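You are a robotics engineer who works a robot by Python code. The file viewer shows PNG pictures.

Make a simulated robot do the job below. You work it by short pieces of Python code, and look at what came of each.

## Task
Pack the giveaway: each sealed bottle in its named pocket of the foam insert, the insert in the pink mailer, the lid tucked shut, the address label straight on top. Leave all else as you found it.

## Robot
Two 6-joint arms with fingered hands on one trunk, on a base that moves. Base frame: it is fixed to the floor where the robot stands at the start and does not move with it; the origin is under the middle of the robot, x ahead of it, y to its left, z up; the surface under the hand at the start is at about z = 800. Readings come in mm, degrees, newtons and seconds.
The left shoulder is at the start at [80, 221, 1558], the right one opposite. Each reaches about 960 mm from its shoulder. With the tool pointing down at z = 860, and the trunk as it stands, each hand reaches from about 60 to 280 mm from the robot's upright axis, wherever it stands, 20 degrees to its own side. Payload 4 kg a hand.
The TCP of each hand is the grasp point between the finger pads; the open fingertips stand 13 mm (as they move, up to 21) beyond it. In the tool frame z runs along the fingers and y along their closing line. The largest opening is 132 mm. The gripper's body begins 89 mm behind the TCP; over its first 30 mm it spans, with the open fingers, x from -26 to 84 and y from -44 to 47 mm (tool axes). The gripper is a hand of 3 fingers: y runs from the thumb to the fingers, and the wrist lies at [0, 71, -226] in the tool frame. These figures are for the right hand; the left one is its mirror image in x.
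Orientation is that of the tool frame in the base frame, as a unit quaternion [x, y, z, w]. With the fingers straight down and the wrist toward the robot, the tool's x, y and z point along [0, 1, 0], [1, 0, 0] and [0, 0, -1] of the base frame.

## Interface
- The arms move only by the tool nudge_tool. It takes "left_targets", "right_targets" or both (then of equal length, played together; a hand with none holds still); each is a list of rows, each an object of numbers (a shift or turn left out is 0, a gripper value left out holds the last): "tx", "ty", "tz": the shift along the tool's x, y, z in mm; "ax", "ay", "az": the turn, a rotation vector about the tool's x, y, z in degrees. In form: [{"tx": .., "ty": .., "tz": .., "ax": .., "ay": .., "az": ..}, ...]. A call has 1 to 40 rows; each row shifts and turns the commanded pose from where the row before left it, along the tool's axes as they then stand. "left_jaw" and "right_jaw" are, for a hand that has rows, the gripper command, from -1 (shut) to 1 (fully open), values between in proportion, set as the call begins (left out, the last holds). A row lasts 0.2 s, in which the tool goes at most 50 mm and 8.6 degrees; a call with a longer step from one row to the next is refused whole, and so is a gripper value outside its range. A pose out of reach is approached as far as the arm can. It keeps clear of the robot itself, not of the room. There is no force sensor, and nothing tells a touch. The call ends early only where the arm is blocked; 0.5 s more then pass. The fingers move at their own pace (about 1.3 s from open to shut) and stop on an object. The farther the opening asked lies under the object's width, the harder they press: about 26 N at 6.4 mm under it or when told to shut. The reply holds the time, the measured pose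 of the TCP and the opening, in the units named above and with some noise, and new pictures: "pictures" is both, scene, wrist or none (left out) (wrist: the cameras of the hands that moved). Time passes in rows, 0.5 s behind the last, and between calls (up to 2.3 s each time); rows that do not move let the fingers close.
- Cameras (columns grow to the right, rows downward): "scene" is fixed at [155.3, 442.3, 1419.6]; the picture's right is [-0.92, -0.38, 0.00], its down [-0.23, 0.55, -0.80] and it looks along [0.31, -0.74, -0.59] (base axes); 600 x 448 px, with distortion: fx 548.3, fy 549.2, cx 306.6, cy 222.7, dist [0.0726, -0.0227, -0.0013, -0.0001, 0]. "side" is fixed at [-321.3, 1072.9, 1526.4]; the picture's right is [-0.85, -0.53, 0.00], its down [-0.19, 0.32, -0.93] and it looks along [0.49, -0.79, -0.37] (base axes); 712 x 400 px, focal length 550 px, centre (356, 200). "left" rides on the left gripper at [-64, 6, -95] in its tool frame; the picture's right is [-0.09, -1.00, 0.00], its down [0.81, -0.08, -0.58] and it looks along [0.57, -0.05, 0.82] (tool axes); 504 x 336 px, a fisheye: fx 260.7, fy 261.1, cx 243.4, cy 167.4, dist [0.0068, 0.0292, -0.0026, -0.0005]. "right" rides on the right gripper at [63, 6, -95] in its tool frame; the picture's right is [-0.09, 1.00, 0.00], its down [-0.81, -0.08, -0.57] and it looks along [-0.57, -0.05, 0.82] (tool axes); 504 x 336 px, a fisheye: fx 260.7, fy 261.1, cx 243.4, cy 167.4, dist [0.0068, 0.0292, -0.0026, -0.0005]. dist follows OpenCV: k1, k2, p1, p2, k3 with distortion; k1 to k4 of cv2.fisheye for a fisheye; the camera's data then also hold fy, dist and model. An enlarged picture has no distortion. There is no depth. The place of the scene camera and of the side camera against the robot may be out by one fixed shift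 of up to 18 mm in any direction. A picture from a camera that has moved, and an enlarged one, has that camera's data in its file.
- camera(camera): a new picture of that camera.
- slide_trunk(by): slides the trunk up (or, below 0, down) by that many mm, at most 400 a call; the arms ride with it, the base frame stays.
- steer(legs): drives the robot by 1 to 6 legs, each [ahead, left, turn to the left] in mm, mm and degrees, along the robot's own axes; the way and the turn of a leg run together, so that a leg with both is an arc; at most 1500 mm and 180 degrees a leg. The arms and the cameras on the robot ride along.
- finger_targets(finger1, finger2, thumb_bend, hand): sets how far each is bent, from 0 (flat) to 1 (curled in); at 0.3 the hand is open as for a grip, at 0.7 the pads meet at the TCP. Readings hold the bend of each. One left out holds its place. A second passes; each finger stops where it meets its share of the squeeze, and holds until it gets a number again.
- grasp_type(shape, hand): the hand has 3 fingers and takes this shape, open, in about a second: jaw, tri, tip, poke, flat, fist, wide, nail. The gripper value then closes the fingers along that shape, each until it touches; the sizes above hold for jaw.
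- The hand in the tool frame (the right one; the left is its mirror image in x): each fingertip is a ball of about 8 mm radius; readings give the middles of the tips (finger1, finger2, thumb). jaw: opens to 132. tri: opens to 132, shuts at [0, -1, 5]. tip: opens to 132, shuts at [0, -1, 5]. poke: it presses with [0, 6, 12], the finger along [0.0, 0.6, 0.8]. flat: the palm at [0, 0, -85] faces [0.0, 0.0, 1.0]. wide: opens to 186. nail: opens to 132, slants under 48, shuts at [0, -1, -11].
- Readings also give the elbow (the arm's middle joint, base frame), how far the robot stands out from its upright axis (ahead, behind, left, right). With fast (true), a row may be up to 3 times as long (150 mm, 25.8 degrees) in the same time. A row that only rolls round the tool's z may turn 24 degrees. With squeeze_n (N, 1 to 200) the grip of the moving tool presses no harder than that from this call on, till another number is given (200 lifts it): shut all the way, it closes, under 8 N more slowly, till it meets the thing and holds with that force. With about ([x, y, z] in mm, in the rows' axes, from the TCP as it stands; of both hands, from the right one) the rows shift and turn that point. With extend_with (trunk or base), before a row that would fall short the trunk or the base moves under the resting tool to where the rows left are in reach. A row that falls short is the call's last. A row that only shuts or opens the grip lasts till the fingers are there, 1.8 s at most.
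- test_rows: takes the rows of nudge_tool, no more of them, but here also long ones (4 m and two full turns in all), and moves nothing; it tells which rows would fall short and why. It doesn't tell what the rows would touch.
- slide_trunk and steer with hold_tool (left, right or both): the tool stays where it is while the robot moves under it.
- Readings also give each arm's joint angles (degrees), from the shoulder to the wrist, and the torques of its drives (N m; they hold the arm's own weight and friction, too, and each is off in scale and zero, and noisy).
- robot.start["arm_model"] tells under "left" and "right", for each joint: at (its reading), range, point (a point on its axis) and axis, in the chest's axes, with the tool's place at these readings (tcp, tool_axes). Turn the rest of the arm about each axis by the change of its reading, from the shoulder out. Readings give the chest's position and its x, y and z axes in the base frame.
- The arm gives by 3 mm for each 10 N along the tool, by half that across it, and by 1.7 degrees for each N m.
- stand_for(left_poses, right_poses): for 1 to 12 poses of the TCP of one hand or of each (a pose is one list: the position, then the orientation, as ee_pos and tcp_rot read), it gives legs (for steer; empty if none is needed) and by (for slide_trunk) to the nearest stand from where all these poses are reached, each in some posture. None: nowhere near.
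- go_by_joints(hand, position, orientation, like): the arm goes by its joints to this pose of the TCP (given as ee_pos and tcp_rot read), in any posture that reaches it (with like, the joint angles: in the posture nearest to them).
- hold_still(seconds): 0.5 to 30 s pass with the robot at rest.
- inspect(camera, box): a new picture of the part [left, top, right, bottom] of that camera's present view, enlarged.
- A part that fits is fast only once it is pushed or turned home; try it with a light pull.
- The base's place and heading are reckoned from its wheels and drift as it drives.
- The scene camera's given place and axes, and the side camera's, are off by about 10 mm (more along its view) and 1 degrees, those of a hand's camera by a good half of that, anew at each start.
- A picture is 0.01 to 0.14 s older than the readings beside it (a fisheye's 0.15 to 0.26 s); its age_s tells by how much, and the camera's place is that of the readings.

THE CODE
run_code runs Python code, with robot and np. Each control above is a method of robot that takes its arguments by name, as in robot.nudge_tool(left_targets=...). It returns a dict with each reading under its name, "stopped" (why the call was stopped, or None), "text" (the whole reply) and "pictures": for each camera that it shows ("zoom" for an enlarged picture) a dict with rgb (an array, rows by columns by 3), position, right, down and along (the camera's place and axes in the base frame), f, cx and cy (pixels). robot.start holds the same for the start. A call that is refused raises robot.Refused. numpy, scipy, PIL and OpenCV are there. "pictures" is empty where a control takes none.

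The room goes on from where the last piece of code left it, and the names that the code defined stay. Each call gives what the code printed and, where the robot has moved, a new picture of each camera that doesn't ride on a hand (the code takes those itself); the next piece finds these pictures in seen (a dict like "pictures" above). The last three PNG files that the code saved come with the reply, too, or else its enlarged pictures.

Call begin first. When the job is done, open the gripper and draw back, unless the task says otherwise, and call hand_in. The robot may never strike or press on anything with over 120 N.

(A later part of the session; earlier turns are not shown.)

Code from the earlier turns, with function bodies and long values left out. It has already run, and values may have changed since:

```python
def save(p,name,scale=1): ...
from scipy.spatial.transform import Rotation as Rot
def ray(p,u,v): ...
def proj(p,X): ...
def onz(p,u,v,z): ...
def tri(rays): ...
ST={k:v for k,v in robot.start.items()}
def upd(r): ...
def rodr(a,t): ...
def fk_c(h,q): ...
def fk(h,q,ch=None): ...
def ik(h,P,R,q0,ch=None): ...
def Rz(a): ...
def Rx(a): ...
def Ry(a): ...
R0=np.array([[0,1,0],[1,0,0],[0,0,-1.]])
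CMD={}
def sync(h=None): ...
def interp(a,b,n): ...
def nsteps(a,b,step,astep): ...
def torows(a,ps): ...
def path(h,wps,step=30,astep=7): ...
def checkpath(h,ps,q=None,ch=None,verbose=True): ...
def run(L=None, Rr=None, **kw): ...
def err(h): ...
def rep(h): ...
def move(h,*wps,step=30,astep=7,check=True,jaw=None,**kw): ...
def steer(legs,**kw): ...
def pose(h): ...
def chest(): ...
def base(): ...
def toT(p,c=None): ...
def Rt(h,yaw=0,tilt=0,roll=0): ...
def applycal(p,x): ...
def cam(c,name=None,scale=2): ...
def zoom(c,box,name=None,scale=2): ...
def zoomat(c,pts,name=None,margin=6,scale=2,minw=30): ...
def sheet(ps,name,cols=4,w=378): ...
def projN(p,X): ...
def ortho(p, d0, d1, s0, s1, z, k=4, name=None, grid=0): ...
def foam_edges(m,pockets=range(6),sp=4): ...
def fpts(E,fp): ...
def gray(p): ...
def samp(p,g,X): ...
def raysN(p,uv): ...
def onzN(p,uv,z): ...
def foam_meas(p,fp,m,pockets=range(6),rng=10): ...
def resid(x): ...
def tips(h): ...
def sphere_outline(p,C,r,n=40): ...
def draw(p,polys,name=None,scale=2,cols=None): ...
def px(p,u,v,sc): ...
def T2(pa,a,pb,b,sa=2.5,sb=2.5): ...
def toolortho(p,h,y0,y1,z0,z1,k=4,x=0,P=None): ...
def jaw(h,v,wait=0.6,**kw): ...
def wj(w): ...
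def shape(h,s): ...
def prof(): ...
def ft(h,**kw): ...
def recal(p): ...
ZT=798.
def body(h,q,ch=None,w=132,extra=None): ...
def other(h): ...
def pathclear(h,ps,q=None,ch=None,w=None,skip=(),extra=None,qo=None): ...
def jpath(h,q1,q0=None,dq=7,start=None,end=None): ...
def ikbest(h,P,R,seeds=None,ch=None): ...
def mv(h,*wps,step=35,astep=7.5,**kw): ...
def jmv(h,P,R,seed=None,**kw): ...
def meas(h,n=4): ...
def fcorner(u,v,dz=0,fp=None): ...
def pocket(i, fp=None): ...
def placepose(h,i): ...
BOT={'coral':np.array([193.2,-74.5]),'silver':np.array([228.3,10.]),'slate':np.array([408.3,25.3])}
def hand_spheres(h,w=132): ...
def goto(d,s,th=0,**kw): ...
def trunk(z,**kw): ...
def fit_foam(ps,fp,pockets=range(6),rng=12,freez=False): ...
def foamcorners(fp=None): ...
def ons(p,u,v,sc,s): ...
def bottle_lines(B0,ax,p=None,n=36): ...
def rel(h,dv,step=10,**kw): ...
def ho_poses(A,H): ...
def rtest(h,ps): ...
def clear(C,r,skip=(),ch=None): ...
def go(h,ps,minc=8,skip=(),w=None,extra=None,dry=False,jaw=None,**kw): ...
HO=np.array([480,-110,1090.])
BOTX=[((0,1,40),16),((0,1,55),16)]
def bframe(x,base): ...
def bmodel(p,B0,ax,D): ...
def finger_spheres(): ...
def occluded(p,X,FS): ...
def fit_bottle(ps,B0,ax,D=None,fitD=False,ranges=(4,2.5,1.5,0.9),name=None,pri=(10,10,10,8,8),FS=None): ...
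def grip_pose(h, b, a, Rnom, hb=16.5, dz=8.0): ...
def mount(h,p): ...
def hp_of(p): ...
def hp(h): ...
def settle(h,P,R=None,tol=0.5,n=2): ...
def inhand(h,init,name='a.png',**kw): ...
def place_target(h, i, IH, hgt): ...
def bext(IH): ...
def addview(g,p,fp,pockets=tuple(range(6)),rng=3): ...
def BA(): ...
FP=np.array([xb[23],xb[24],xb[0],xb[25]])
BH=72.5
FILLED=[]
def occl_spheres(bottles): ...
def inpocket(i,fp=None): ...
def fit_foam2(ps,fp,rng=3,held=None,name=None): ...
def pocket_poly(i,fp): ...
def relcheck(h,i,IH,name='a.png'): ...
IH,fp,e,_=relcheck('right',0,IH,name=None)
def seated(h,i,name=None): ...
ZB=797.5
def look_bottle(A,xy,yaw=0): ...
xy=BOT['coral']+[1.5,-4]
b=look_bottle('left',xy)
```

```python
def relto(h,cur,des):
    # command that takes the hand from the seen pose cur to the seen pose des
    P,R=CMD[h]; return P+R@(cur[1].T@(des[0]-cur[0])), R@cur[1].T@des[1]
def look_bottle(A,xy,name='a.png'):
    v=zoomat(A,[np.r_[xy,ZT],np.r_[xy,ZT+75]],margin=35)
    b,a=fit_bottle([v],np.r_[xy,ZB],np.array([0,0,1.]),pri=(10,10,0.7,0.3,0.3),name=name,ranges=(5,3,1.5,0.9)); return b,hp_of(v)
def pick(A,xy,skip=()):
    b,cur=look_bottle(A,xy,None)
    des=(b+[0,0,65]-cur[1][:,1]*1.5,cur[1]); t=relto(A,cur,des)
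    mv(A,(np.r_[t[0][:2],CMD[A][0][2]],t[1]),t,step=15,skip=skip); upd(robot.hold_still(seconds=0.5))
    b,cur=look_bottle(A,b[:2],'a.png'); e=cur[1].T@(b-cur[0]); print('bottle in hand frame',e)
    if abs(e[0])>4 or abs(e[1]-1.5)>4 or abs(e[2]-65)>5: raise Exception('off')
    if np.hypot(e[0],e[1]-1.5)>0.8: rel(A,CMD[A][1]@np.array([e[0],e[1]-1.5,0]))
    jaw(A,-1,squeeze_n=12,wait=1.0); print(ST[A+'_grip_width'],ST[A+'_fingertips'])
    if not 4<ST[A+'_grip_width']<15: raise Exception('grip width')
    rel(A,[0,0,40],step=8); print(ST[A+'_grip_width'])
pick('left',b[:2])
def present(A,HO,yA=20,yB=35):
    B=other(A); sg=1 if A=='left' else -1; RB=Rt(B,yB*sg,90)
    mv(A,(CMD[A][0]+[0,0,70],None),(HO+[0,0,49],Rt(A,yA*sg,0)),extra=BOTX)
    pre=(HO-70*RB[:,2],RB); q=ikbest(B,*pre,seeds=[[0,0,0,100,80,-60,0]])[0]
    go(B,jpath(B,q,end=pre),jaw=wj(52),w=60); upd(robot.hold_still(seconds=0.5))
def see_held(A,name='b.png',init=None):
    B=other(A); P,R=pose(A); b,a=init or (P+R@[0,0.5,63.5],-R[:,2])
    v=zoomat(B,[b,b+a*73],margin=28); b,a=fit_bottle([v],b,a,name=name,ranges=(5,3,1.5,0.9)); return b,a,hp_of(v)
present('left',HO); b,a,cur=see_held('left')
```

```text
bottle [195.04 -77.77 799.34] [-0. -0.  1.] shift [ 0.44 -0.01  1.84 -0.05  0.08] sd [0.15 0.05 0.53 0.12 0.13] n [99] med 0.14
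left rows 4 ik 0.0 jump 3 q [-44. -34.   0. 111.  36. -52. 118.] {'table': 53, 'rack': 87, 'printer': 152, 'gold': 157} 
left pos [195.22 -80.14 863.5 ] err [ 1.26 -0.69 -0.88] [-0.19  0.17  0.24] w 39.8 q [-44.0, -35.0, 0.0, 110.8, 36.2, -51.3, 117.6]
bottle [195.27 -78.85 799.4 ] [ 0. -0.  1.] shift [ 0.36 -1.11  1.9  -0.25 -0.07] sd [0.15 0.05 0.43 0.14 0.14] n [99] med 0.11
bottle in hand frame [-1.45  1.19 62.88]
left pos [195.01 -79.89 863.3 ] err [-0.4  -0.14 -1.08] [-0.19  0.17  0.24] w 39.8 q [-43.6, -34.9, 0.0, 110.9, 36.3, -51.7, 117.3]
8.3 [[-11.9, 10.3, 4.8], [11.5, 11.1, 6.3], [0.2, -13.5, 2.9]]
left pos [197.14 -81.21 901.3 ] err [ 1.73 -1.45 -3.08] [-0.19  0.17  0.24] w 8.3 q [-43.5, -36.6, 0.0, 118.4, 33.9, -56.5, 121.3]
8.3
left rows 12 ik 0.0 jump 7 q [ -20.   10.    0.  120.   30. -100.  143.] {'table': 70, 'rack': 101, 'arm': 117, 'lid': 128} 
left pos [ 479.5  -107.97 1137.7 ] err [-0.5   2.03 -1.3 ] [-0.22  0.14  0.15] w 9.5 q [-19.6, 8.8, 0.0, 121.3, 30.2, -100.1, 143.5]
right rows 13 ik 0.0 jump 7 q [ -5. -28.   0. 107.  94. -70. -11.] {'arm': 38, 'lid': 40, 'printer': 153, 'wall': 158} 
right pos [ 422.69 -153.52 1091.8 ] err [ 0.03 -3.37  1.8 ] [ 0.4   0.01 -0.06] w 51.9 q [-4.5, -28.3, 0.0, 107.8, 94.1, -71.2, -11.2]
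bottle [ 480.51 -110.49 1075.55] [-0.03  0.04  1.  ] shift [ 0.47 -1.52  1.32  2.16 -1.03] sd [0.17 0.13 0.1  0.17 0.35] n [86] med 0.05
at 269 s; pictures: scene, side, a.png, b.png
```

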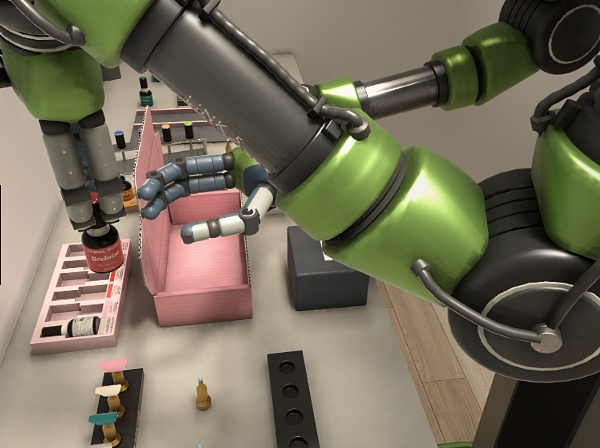

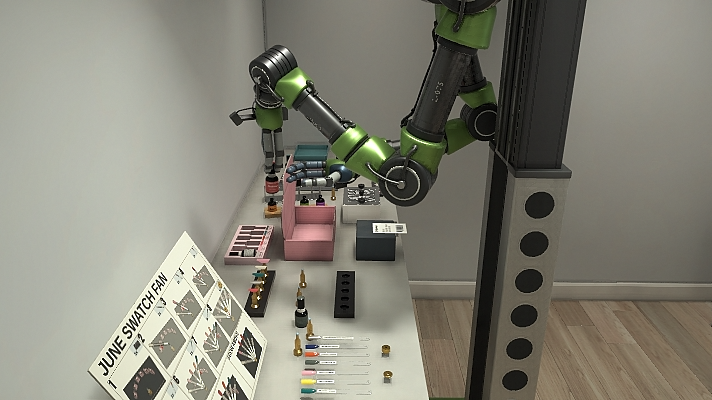

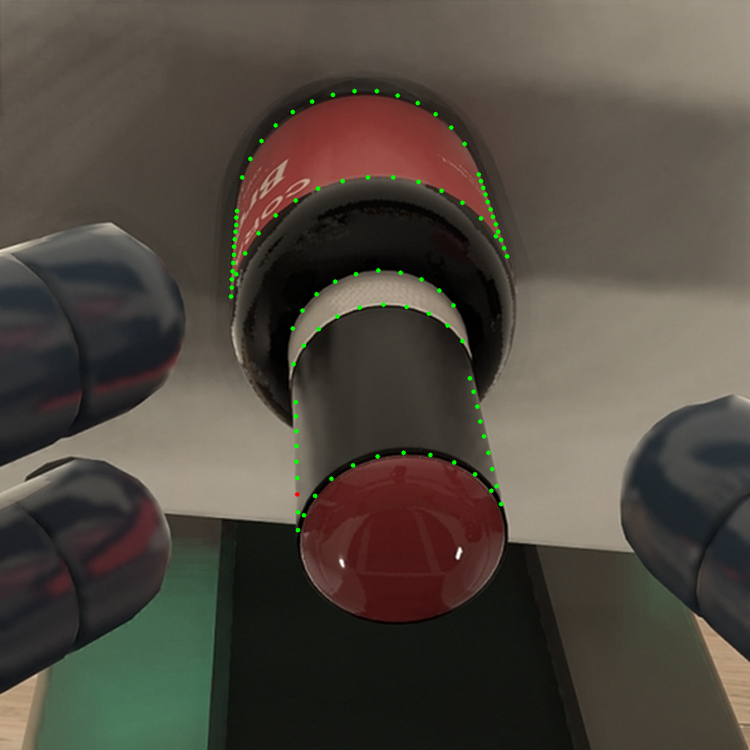

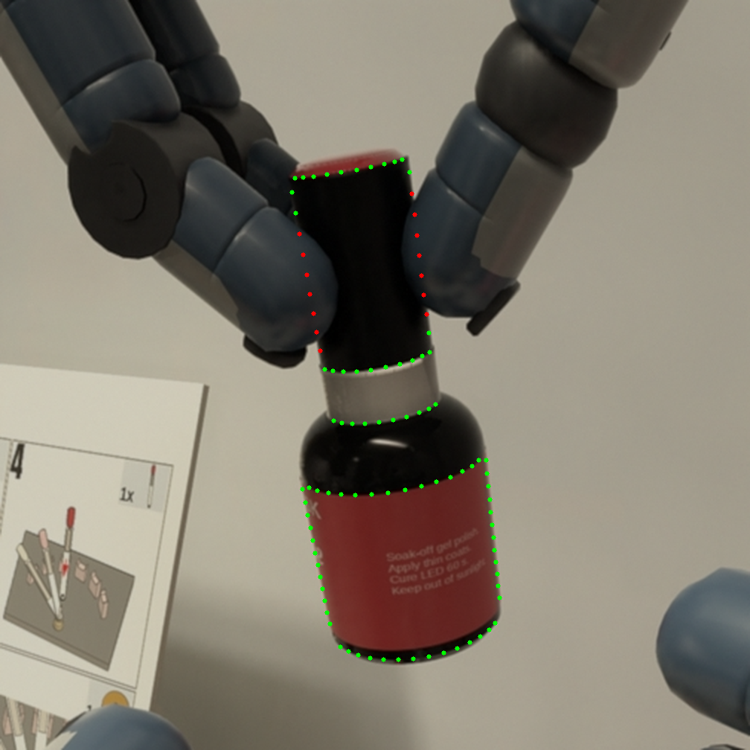

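```python
def take(A,b,a,cur):
    B=other(A); sx=1 if B=='right' else -1
    G=grip_pose(B,b,a,cur[1],hb=16,dz=7); t=relto(B,cur,G)
    mv(B,(t[0]-35*t[1][:,2],t[1]),t,step=15,skip=('arm',)); upd(robot.hold_still(seconds=0.5))
    for k in range(3):
        P,R=hp(B); init=(P+R@np.array([-16*sx,0,7]),R[:,0]*sx)
        b,a,cur=see_held(A,'a.png',init); e=cur[1].T@(b+a*16-cur[0]); ea=cur[1].T@a; print('body centre in hand',e,ea)
        if np.linalg.norm(e-[0,0,7])>7: raise Exception('off')
        if np.linalg.norm(e-[0,0,7])<1.3 and abs(ea[1])<0.035 and abs(ea[2])<0.035: break
        t=relto(B,cur,grip_pose(B,b,a,cur[1],hb=16,dz=7)); mv(B,t,step=10,skip=('arm',)); upd(robot.hold_still(seconds=0.5))
    jaw(B,-1,squeeze_n=12,wait=0.8); print(ST[B+'_grip_width'],ST[B+'_fingertips'])
    if not 21<ST[B+'_grip_width']<32: raise Exception('grip width')
    jaw(A,wj(45),wait=0.5); sg=1 if A=='left' else -1
    mv(A,(CMD[A][0]+[0,0,42],None),(CMD[A][0]+[-40,150*sg,42],Rt(A,10*sg,15)),step=20,skip=('arm',)); upd(robot.hold_still(seconds=0.5))
    return inhand(B,(np.array([-16*sx,0,7.]),np.array([sx,0,0.])),name='b.png',ranges=(3,1.5,0.9))
IH=take('left',b,a,cur)
```

```text
right rows 5 ik 0.0 jump 3 q [-13. -20.   0. 103.  91. -62.  -8.] {'lid': 63, 'printer': 156, 'box': 183, 'poster': 183} 
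right pos [ 475.18 -113.06 1089.3 ] err [ 1.39 -2.34  0.17] [ 0.13 -0.02  0.07] w 51.9 q [-13.2, -20.3, 0.0, 103.7, 91.0, -61.9, -8.2]
bottle [ 480.26 -108.96 1074.81] [-0.03  0.03  1.  ] shift [ 0.52 -0.71  1.43  0.14  0.89] sd [0.13 0.09 0.11 0.14 0.26] n [85] med 0.05
body centre in hand [1.38 0.9  7.22] [ 1.    0.   -0.02]
right rows 1 ik 0.0 jump 1 q [-13. -20.   0. 103.  92. -62.  -9.] {'lid': 71, 'printer': 157, 'box': 180, 'wall': 184} 
right pos [ 474.51 -113.   1091.3 ] err [ 0.05 -1.74  0.85] [ 0.23 -0.19  0.12] w 51.9 q [-13.1, -20.1, 0.0, 103.2, 92.2, -62.1, -9.7]
bottle [ 480.81 -109.4  1075.63] [-0.03  0.03  1.  ] shift [ 0.07 -0.3  -0.08 -0.22 -0.4 ] sd [0.13 0.09 0.11 0.13 0.26] n [85] med 0.04
body centre in hand [-0.09  0.27  6.78] [1.   0.   0.01]
26.1 [[11.8, 20.3, 4.2], [-12.2, 20.4, 4.1], [-1.0, -20.4, 4.5]]
left rows 11 ik 0.0 jump 4 q [   3.   -1.    0.  141.   41. -113.  118.] {'poster': 110, 'wall': 129, 'lid': 145, 'nails': 279} 
left pos [ 439.84   40.76 1179.9 ] err [-0.16  0.76 -1.1 ] [-0.2  -0.09  0.11] w 44.9 q [2.8, -2.2, 0.0, 142.0, 41.5, -112.4, 117.9]
bottle [ 480.07 -108.79 1075.86] [-0.02  0.02  1.  ] shift [-0.64 -0.36 -0.07 -0.99 -0.06] sd [0.13 0.1  0.1  0.13 0.26] n [77] med 0.06
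in hand [-16.05  -0.54   6.06] [1.   0.02 0.01] 26.1
at 280 s; pictures: scene, side, a.png, b.png
```

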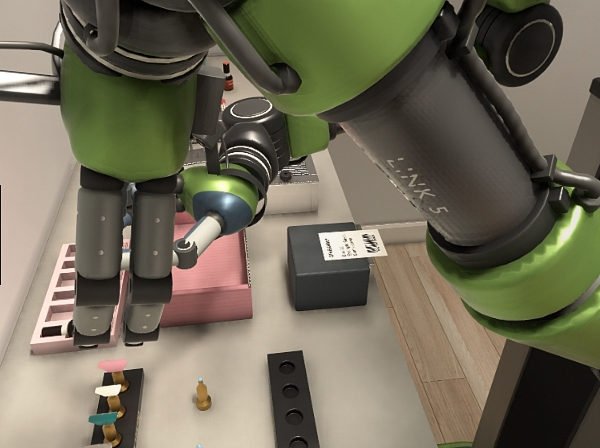

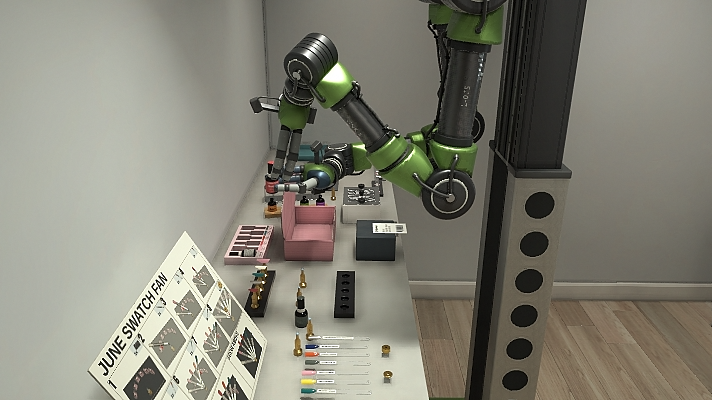

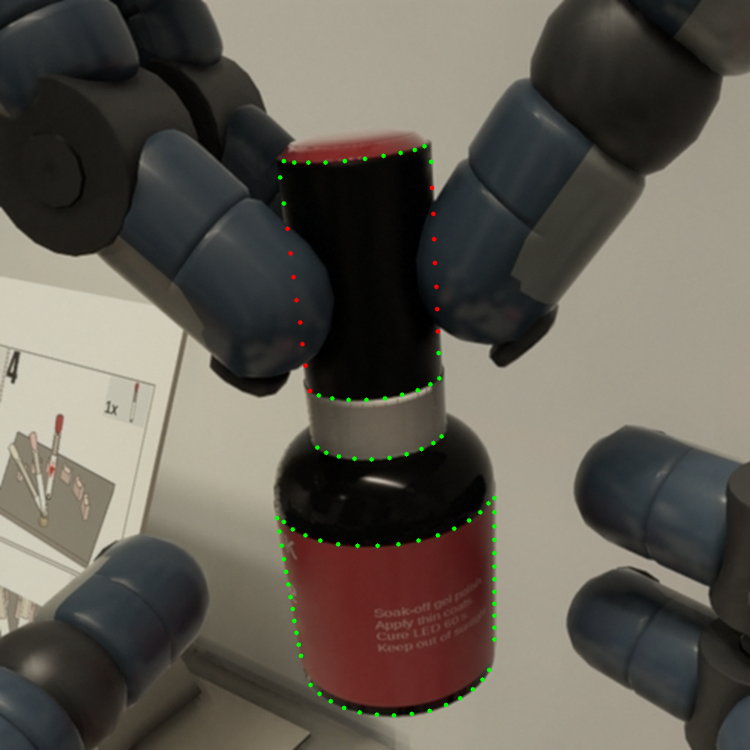

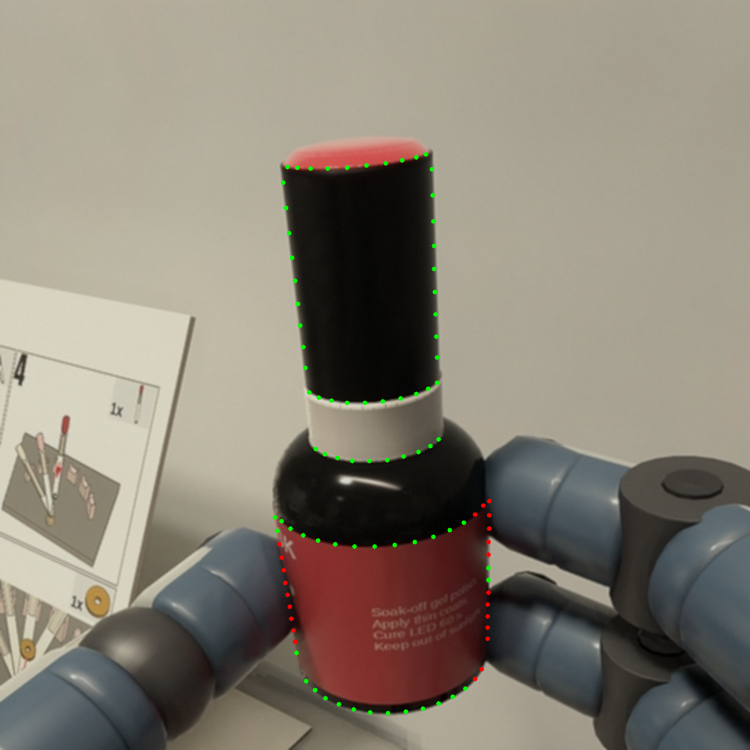

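```python
def lower_in(h,i,IH,final=None):
    global FP
    T_=place_target(h,i,IH,24); mv(h,T_,step=20,skip=('foam',),minc=4); upd(robot.hold_still(seconds=0.5))
    hf=final or (16.8-IH[0][2]-IH[1][2]*16)
    for k,hh in enumerate([16,hf,hf]):
        IH,fp,e,(b,a,pa)=relcheck(h,i,IH)
        if np.hypot(e[0],e[1])>6: raise Exception('far off')
        if final is None: hh=max(hh,16.8-IH[0][2]-IH[1][2]*16) if k==0 else 16.8-IH[0][2]-IH[1][2]*16
        if k==2 and np.hypot(e[0],e[1])<0.6 and abs(e[2]-hh)<1: break
        dR=Rot.align_vectors([pa],[a])[0].as_matrix() if k==0 else np.eye(3)
        P,R=CMD[h]; m=P+R@(IH[0]+IH[1]*BH/2); R2=dR@R
        t=(m+np.array([-e[0],-e[1],hh-e[2]])-R2@(IH[0]+IH[1]*BH/2),R2)
        ps=path(h,[t],6); run(L=ps) if h=='left' else run(Rr=ps); upd(robot.hold_still(seconds=0.5))
    else: IH,fp,e,_=relcheck(h,i,IH)
    print('IH',IH); return IH,e
T0=place_target('right',2,IH,90)
mv('right',((470,-200,1120),Rt('right',25,70)),((560,-330,1110),Rt('right',0,18)),((580,-350,1020),Rt('right',0,3)),T0,extra=bext(IH))
IH,e=lower_in('right',2,IH)
```

```text
right rows 18 ik 0.0 jump 11 q [  8.  18.   0.  70.  40. -94.  82.] {'wall': 25, 'lid': 47, 'foam': 59, 'box': 88} 
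right pos [ 578.92 -354.26  919.4 ] err [ 0.57 -1.81  1.42] [-0.04 -0.18 -0.07] w 26.2 q [8.2, 16.9, 0.0, 72.1, 39.7, -94.4, 82.2]
right rows 4 ik 0.0 jump 5 q [  8.  21.   0.  54.  40. -84.  74.] {'wall': 25, 'lid': 29, 'table': 41, 'nails': 68} 
right pos [ 579.1  -350.72  853.4 ] err [0.75 1.72 1.42] [-0.04 -0.18 -0.07] w 26.2 q [7.9, 20.1, 0.0, 56.2, 39.8, -84.4, 74.3]
bottle [ 563.45 -351.61  844.83] [ 1.   -0.01  0.05] shift [ 0.48  0.37 -0.84  0.94 -2.42] sd [0.12 0.06 0.19 0.18 0.29] n [75] med 0.10
foam [ 591.59 -370.09  822.9     0.04] sd [0.05 0.05 0.07 0.05] n [101] med 0.08
offset along 2.13 lateral 0.55 height 23.68  yaw -0.54 pitch 2.78
bottle [ 561.15 -353.27  838.82] [1.   0.   0.01] shift [ 0.19  0.14  0.27  0.08 -0.48] sd [0.13 0.06 0.18 0.17 0.28] n [75] med 0.08
foam [ 591.22 -369.81  822.77   -0.03] sd [0.05 0.04 0.06 0.05] n [111] med 0.09
offset along 0.22 lateral -0.94 height 16.31  yaw 0.22 pitch 0.41
bottle [ 560.82 -352.14  832.42] [ 1.   -0.   -0.04] shift [-0.62 -0.33  0.13 -0.89  2.76] sd [0.12 0.06 0.17 0.17 0.26] n [73] med 0.07
foam [ 590.79 -369.43  822.01    0.  ] sd [0.05 0.04 0.06 0.05] n [113] med 0.08
offset along 0.31 lateral -0.33 height 8.85  yaw -0.03 pitch -2.46
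bottle [ 560.38 -353.38  832.28] [ 1.    0.   -0.04] shift [-0.02  0.08 -0.04 -0.05 -0.33] sd [0.12 0.06 0.16 0.18 0.27] n [73] med 0.06
foam [ 590.6  -370.95  820.96   -0.29] sd [0.05 0.04 0.06 0.05] n [112] med 0.08
offset along -0.03 lateral 0.01 height 9.96  yaw 0.32 pitch -2.14
IH (array([-16.04,  -0.77,   6.8 ]), array([ 1.  ,  0.01, -0.  ]))
at 290 s; pictures: scene, side, a.png
```

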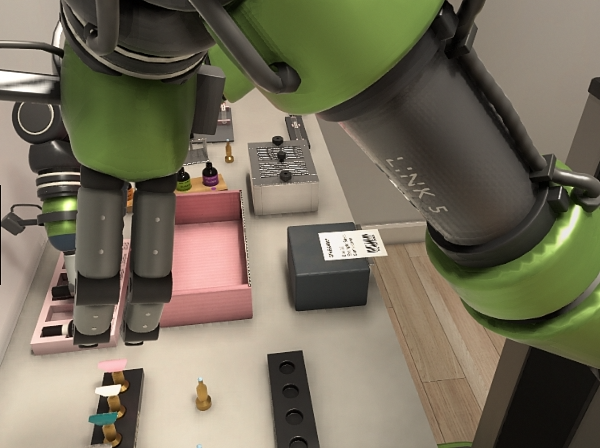

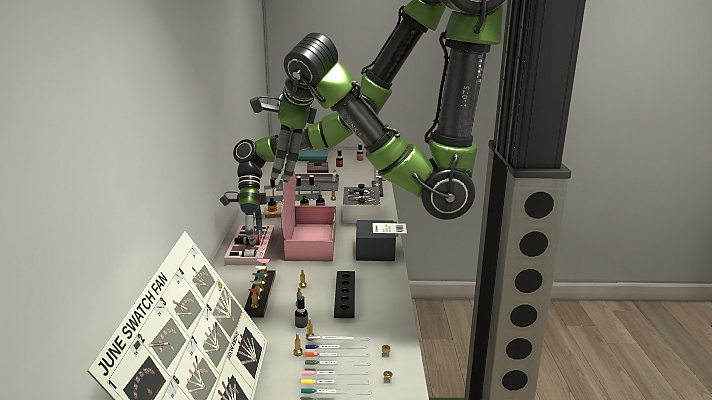

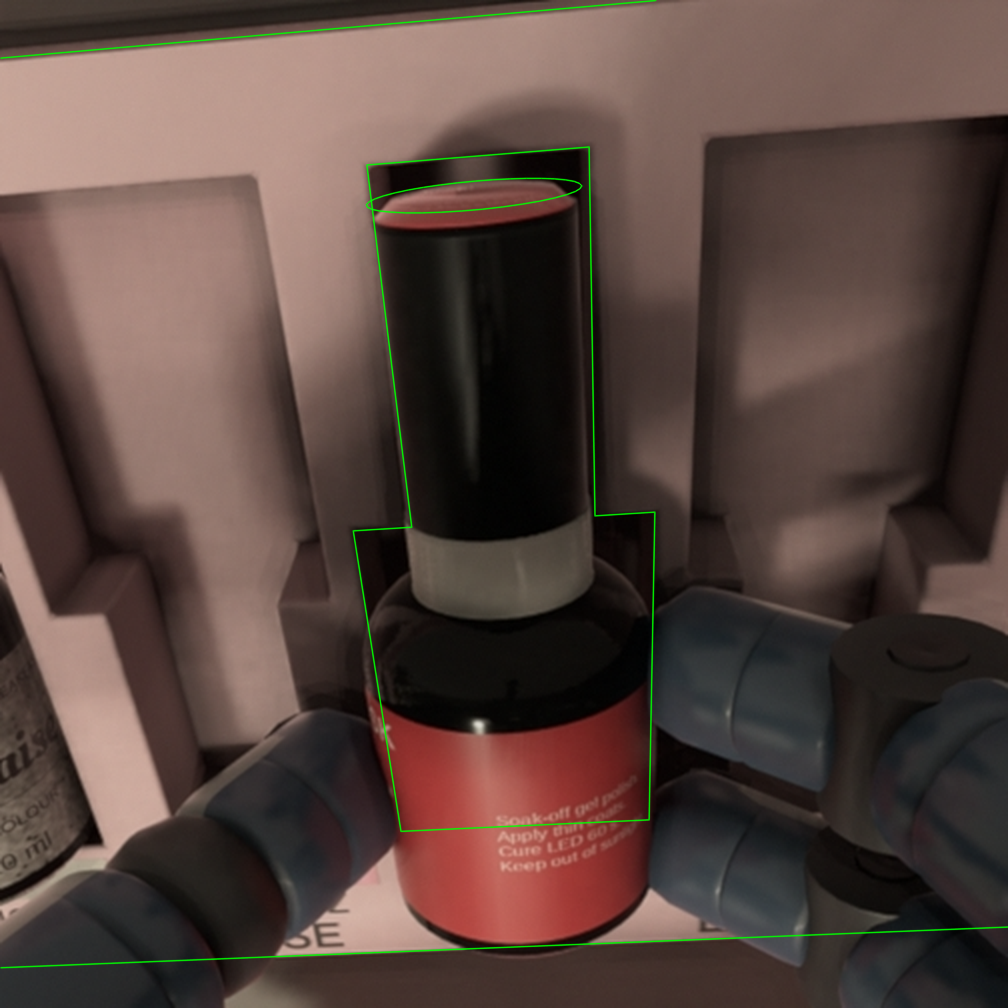

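```python
def release(h,i):
    jaw(h,wj(38),wait=0.7)
    c,a=pocket(i); zoomat(h,[c+a*u+np.array([0,w,0]) for u in(-42,42) for w in (-25,25)],'a.png',margin=6,scale=1.5)
    mv(h,(CMD[h][0]+[0,0,70],None),step=20,skip=('foam',),minc=4); upd(robot.hold_still(seconds=0.5))
    seated(h,i)
release('right',2)
mv('right',((580,-350,1020),Rt('right',0,3)),((550,-340,1120),Rt('right',0,22)),((500,-350,1120),Rt('right',0,38)),jaw=wj(52))
xy=BOT['slate']+[1.5,-3]
jmv('left',np.r_[xy,980],Rt('left',0,0),jaw=wj(40))
mv('left',(np.r_[xy,905],Rt('left',0,0))); upd(robot.hold_still(seconds=0.5))
b,cur=look_bottle('left',xy,'b.png')
zoomat('scene',foamcorners(),'c.png',scale=1.7); cam('left','b.png');
```

```text
right rows 4 ik 0.0 jump 5 q [  8.  20.   0.  66.  39. -94.  82.] {'wall': 22, 'lid': 35, 'table': 46, 'nails': 69} 
right pos [ 578.61 -351.71  911.7 ] err [2.56 0.2  2.12] [ 0.39 -0.11 -0.15] w 38.2 q [8.0, 19.0, 0.0, 67.8, 39.7, -95.1, 82.1]
foam [ 590.48 -369.96  821.19   -0.23] sd [0.04 0.04 0.07 0.03] n [178] med 0.09
bottle [ 563.94 -353.51  821.9 ] [ 0.98 -0.01  0.19] shift [  3.12  -1.35   8.03   4.43 -10.42] sd [0.22 0.05 0.48 0.22 0.47] n [94] med 0.15
seated 2 along 3.0 height 7.7 pitch 11.2
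right rows 10 ik 0.0 jump 11 q [ 14. -12.   0. 131.  48. -92.  76.] {'wall': 24, 'lid': 50, 'foam': 88, 'box': 102} 
right pos [ 501.39 -350.57 1121.8 ] err [ 1.39 -0.57  1.8 ] [ 0.19 -0.32  0.32] w 52.2 q [14.3, -11.9, 0.0, 131.5, 48.2, -92.2, 75.2]
left rows 6 ik 0.0 jump 6 q [   1.   -9.    0.  113.   41. -101.   98.] {'poster': 39, 'gold': 119, 'nails': 142, 'rack': 165} 
left pos [410.9   20.55 977.4 ] err [ 1.1  -1.75 -2.6 ] [ 0.08 -0.14  0.35] w 39.4 q [0.9, -9.9, 0.0, 113.3, 40.8, -100.3, 98.4]
left rows 3 ik 0.0 jump 4 q [  1. -10.   0. 101.  40. -91.  90.] {'poster': 35, 'gold': 44, 'table': 94, 'nails': 97} 
left pos [413.47  23.19 903.  ] err [ 3.67  0.89 -2.  ] [ 0.08 -0.14  0.35] w 39.4 q [1.3, -9.8, 0.0, 100.6, 40.0, -91.0, 90.0]
bottle [410.56  18.83 797.61] [ 0.   -0.01  1.  ] shift [ 0.79 -3.63  0.11 -0.21  0.24] sd [0.17 0.07 0.55 0.12 0.12] n [97] med 0.17
at 300 s; pictures: scene, side, a.png, c.png, b.png
```

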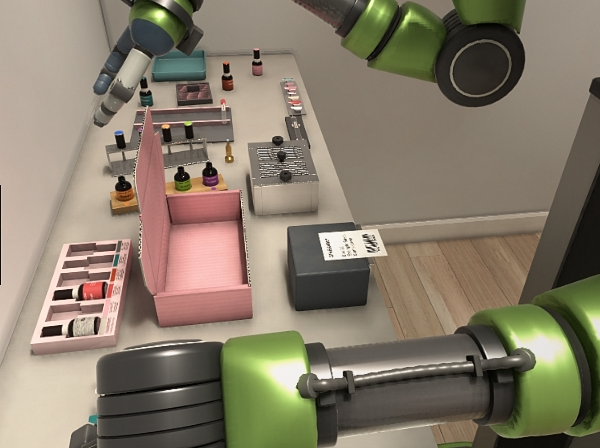

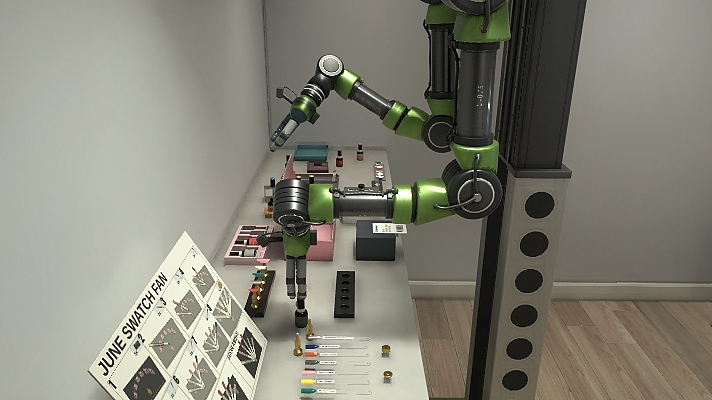

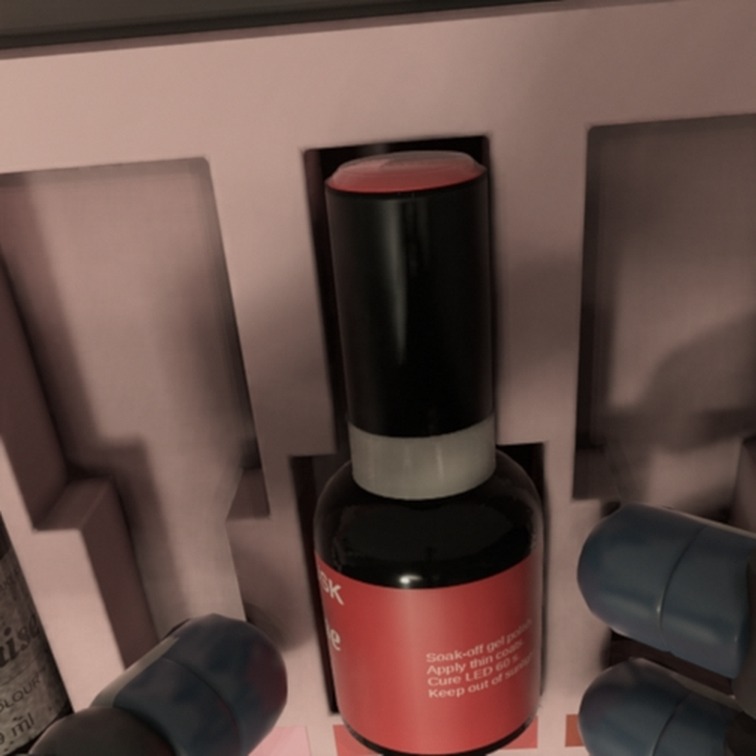

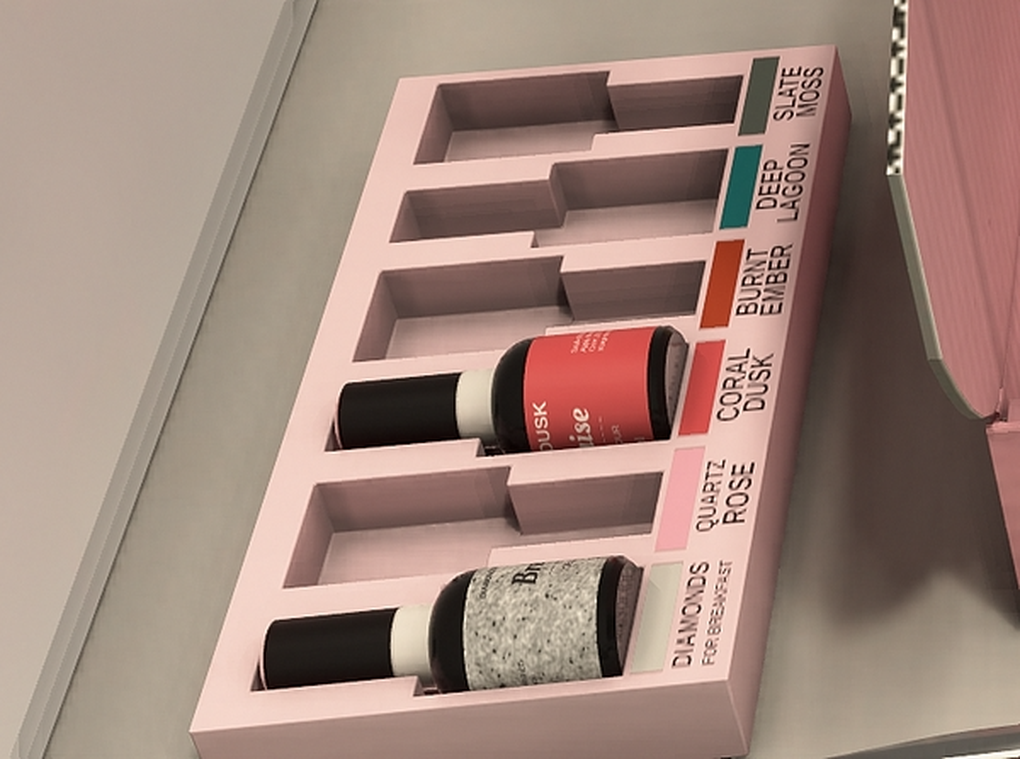

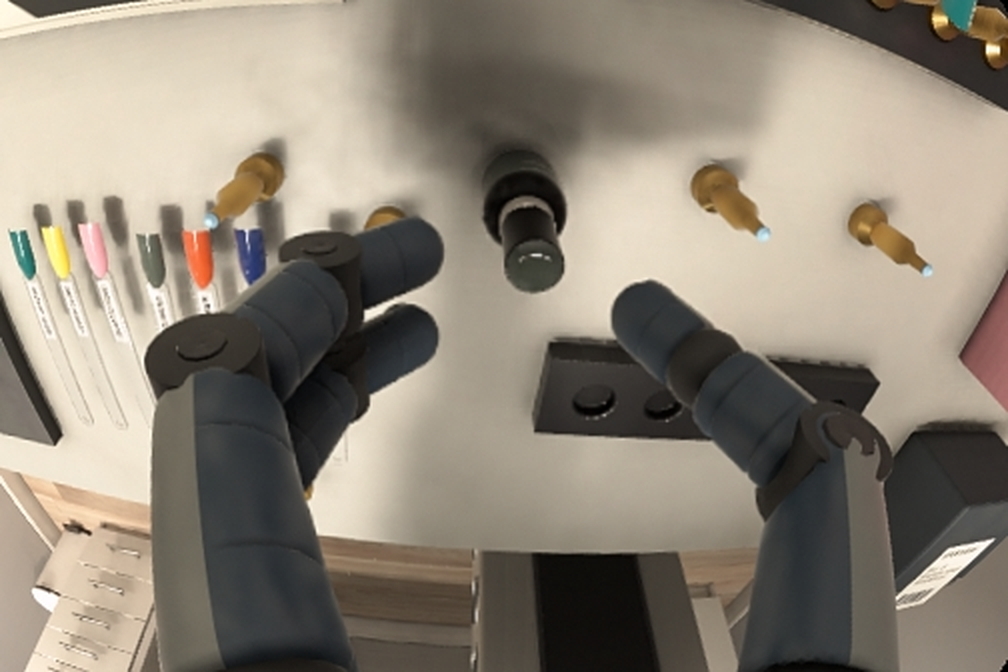

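```python
pick('left',b[:2],skip=('gold',))
present('left',HO); b,a,cur=see_held('left')
```

```text
bottle [410.66  18.82 797.83] [ 0. -0.  1.] shift [ 0.16 -0.05  0.33 -0.15  0.02] sd [0.17 0.07 0.55 0.12 0.12] n [98] med 0.16
left rows 4 ik 0.0 jump 3 q [ -0.  -9.   0.  94.  40. -86.  87.] {'poster': 19, 'table': 54, 'rack': 68, 'nails': 92} 
left pos [407.36  16.15 863.2 ] err [ 1.51 -0.19 -1.76] [-0.03 -0.11  0.35] w 39.4 q [0.0, -9.7, 0.0, 93.9, 40.2, -85.0, 86.7]
bottle [408.04  19.36 797.97] [ 0.   -0.01  1.  ] shift [-2.52  0.35  0.47 -0.33  0.2 ] sd [0.17 0.06 0.47 0.12 0.13] n [100] med 0.16
bottle in hand frame [-1.66  2.73 65.22]
left pos [409.11  17.07 863.  ] err [ 1.6  -0.5  -1.96] [-0.03 -0.11  0.46] w 39.4 q [0.2, -9.5, 0.0, 93.7, 40.2, -85.1, 86.5]
6.6 [[-11.8, 13.7, 5.9], [11.4, 12.1, 4.5], [-0.2, -10.5, 3.9]]
left pos [407.7   18.41 903.4 ] err [ 0.19  0.84 -1.56] [-0.   -0.    0.46] w 6.5 q [0.2, -10.6, 0.0, 101.4, 40.0, -90.2, 90.7]
6.5
left rows 9 ik 0.0 jump 7 q [ -20.   10.    0.  120.   30. -100.  143.] {'gold': 21, 'poster': 58, 'table': 71, 'rack': 81} 
left pos [ 481.22 -111.27 1138.4 ] err [ 1.22 -1.27 -0.6 ] [-0.13 -0.1   0.15] w 6.6 q [-20.0, 9.0, 0.0, 121.1, 30.0, -99.8, 143.4]
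right rows 13 ik 0.0 jump 7 q [ -5. -28.   0. 107.  94. -71. -11.] {'arm': 38, 'lid': 40, 'printer': 153, 'wall': 159} 
right pos [ 424.36 -152.9  1090.8 ] err [ 1.7  -2.75  0.8 ] [ 0.33 -0.23 -0.17] w 52.2 q [-4.7, -28.2, 0.0, 107.8, 94.1, -70.8, -11.4]
bottle [ 478.13 -109.75 1075.97] [0.01 0.06 1.  ] shift [-2.67  2.46  1.32  0.87 -3.  ] sd [0.15 0.12 0.09 0.17 0.33] n [85] med 0.04
at 313 s; pictures: scene, side, a.png, b.png
```

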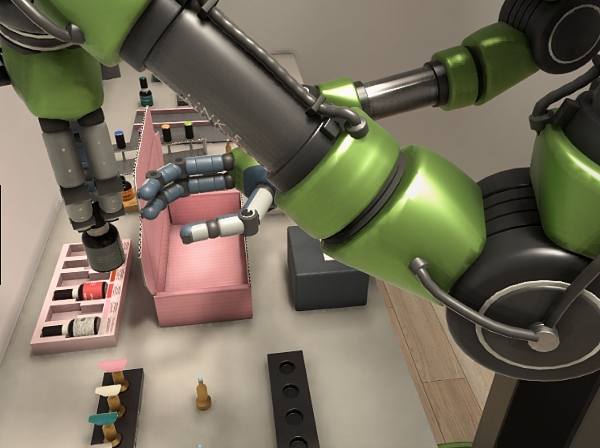

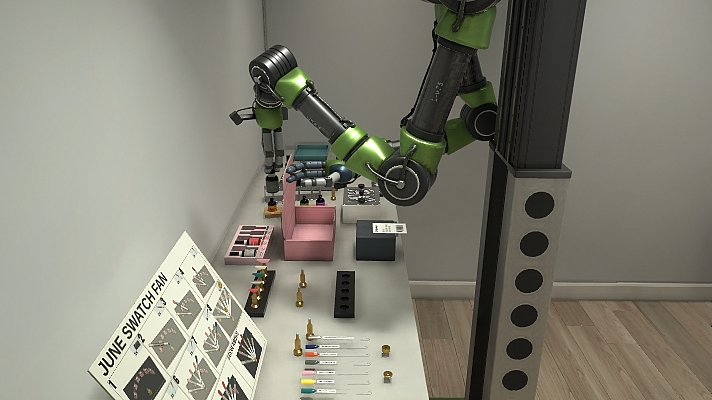

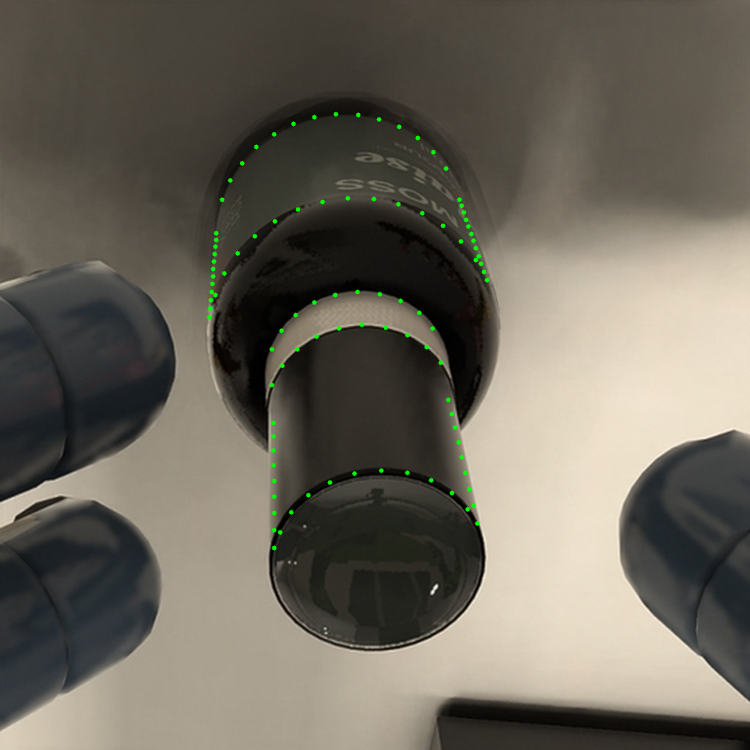

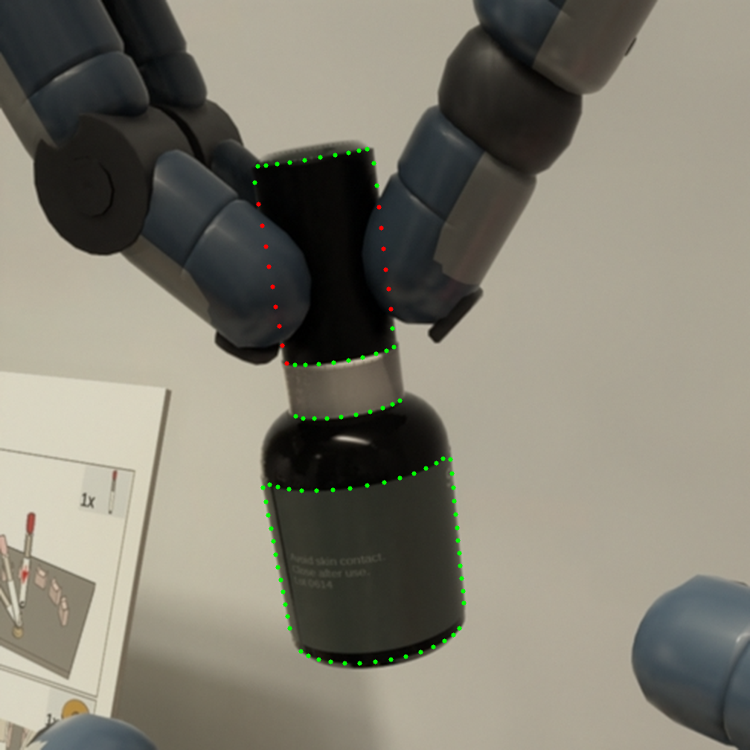

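```python
IH=take('left',b,a,cur)
T0=place_target('right',5,IH,90); print(T0)
def multi_j(h,qs,end=None):
    ps=[]; q=np.array(ST[h+'_joint angles'],float); st=CMD[h]
    for k,q1 in enumerate(qs):
        p=jpath(h,q1,q0=q,start=st,end=end if k==len(qs)-1 else None); ps+=p; st=p[-1]; q=np.array(q1,float)
    return ps
def Q(h,P,R,seed):
    q,e=ik(h,np.array(P,float),R,seed)
    if e>1: print('no ik',P,round(e,1),q)
    return q
Rodd=lambda h,t,y=0: Rz(y)@Ry(-t)@Rz(180)@Rt(h,0,0)
qa=Q('right',(500,-330,1150),Ry(-65)@R0,[0,0,0,110,0,-90,0])
qb=Q('right',(590,-440,1110),Rodd('right',15),[0,20,0,90,-40,-90,-90]); print(qa,qb)
ps=multi_j('right',[qa,qb]); go('right',ps,dry=True,extra=bext(IH))
```

```text
right rows 5 ik 0.0 jump 3 q [-13. -20.   0. 105.  88. -62.  -4.] {'lid': 65, 'printer': 161, 'poster': 183, 'wall': 186} 
right pos [ 473.21 -110.55 1093.3 ] err [1.18 0.17 2.67] [ 0.27  0.07 -0.18] w 52.2 q [-13.8, -20.8, 0.0, 106.1, 88.4, -61.0, -3.4]
bottle [ 479.2  -109.05 1076.04] [0.01 0.05 1.  ] shift [ 0.64 -2.02 -0.57  0.3   0.59] sd [0.14 0.09 0.13 0.15 0.26] n [84] med 0.04
body centre in hand [-0.68  2.01  6.57] [ 1.   -0.   -0.01]
right rows 1 ik 0.0 jump 2 q [-13. -20.   0. 105.  89. -62.  -5.] {'lid': 70, 'printer': 166, 'poster': 185, 'wall': 185} 
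right pos [ 473.72 -113.33 1092.1 ] err [ 0.9  -0.67  2.12] [ 0.26  0.08 -0.15] w 52.2 q [-13.2, -20.7, 0.0, 105.5, 89.3, -61.7, -4.8]
bottle [ 479.24 -109.8  1074.76] [0.01 0.05 1.  ] shift [ 0.02  0.46 -0.34  0.   -0.17] sd [0.13 0.09 0.12 0.15 0.26] n [81] med 0.03
body centre in hand [-0.31 -0.37  7.25] [ 1. -0.  0.]
24.9 [[12.3, 20.1, 5.0], [-12.0, 19.6, 4.8], [-0.3, -21.7, 3.7]]
left rows 11 ik 0.0 jump 4 q [   2.   -1.    0.  141.   41. -113.  118.] {'poster': 110, 'wall': 129, 'lid': 145, 'nails': 279} 
left pos [ 440.35   41.03 1181.7 ] err [0.35 1.03 0.7 ] [-0.16 -0.23  0.48] w 44.8 q [2.6, -2.1, 0.0, 142.0, 41.3, -112.2, 118.2]
bottle [ 479.9  -108.35 1074.76] [-0.    0.03  1.  ] shift [ 0.24  0.91 -0.16 -0.13  1.24] sd [0.13 0.1  0.12 0.13 0.26] n [77] med 0.05
in hand [-16.1   -0.93   8.29] [ 1.    0.01 -0.02] 23.3
(array([ 617.88, -457.29,  919.79]), array([[-1.  , -0.  ,  0.02],
       [-0.  ,  1.  , -0.  ],
       [-0.02, -0.  , -1.  ]]))
[ -5.82 -17.38   0.   137.79  -2.34 -95.65   4.88] [   1.85   14.51    0.    106.32  -40.31 -101.03 -101.77]
right rows 30 ik 0.0 jump 7 q [   2.   15.    0.  106.  -40. -101. -102.] {'lid': 43, 'wall': 74, 'arm': 90, 'printer': 180}
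at 324 s; pictures: scene, side, a.png, b.png
```

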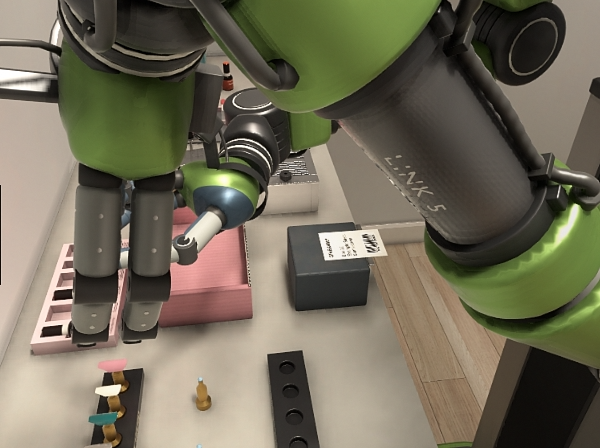

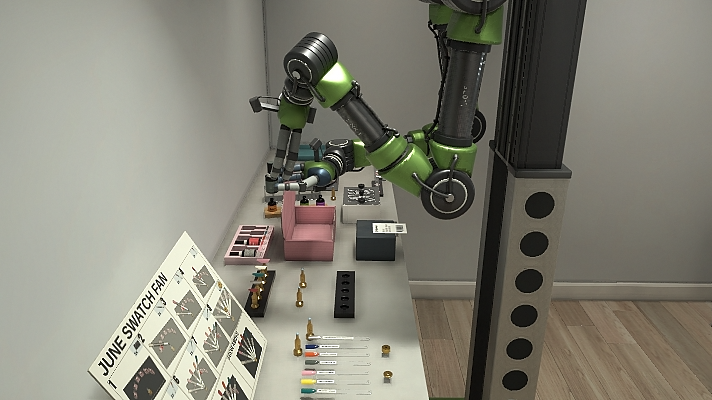

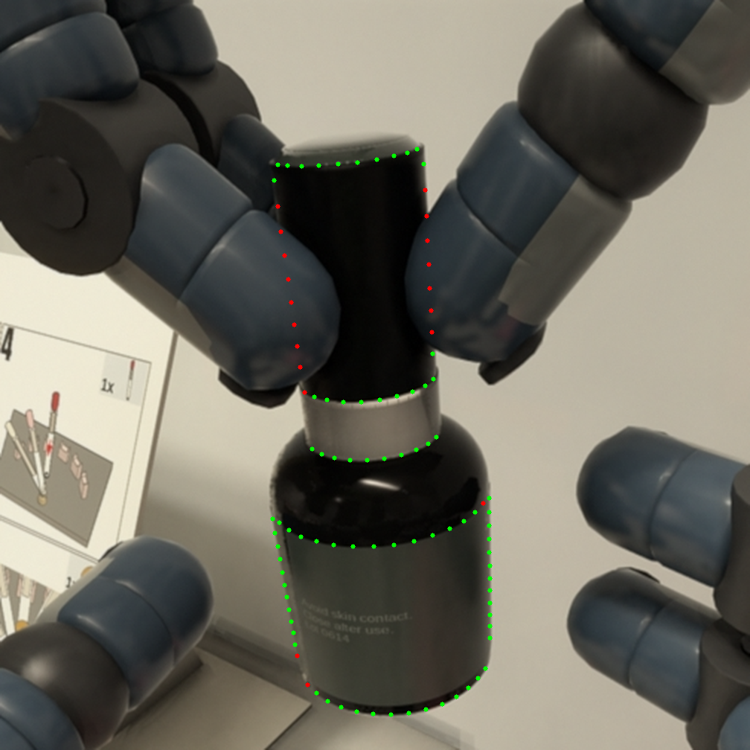

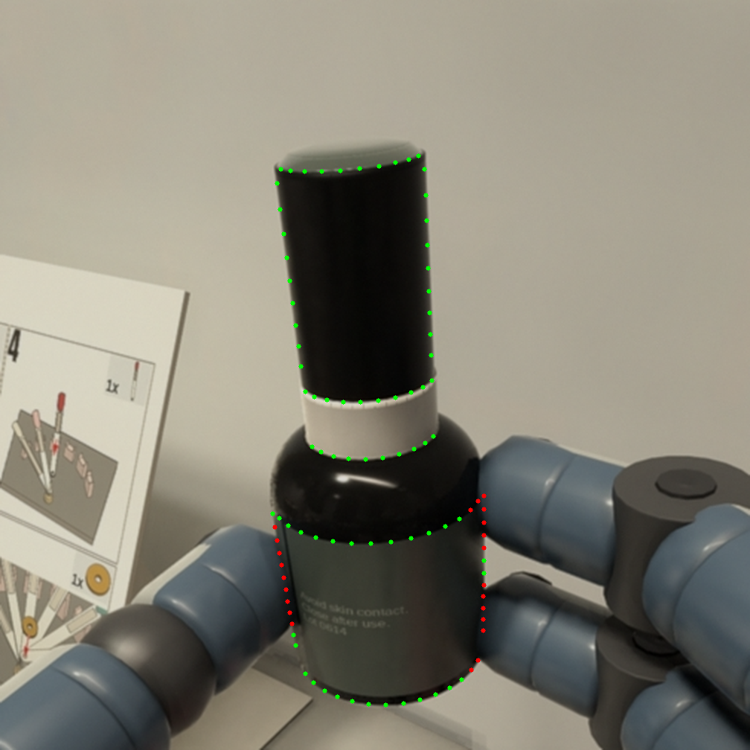

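```python
go('right',ps,extra=bext(IH))
mv('right',((612,-455,1020),Rodd('right',3)),T0,extra=bext(IH))
upd(robot.hold_still(seconds=0.5))
IH=inhand('right',IH,ranges=(2,1.2,0.8),pri=(2,2,2,1,1))
mv('right',place_target('right',5,IH,8),dry=True,skip=('foam',))
zoomat('side',[(470,-450,800),(690,-450,1150)],'c.png',scale=1.5);
```

```text
right rows 30 ik 0.0 jump 7 q [   2.   15.    0.  106.  -40. -101. -102.] {'lid': 43, 'wall': 74, 'arm': 90, 'printer': 180} 
right pos [ 589.79 -441.13 1110.8 ] err [-0.21 -1.13  0.8 ] [ 0.36 -0.15 -0.05] w 23.1 q [2.1, 13.5, 0.0, 108.3, -40.1, -101.4, -102.1]
right rows 6 ik 0.0 jump 9 q [  3.  24.   0.  62. -40. -83. -89.] {'wall': 25, 'lid': 45, 'foam': 59, 'box': 90} 
right pos [ 619.25 -458.5   919.7 ] err [ 1.37 -1.22 -0.09] [ 0.07 -0.36 -0.35] w 23.1 q [3.6, 22.7, 0.0, 63.6, -40.1, -83.7, -89.5]
bottle [ 633.78 -460.61  911.02] [-1.    0.01 -0.01] shift [ 0.18 -0.19 -0.67  0.15  0.33] sd [0.11 0.05 0.15 0.13 0.26] n [76] med 0.05
in hand [-16.27  -1.13   8.77] [ 1.    0.01 -0.01] 23.1
right rows 3 ik 0.0 jump 12 q [  3.  31.   0.  35. -43. -69. -76.] {'wall': 23, 'table': 27, 'lid': 45, 'openb': 51}
at 334 s; pictures: scene, side, a.png, c.png
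```

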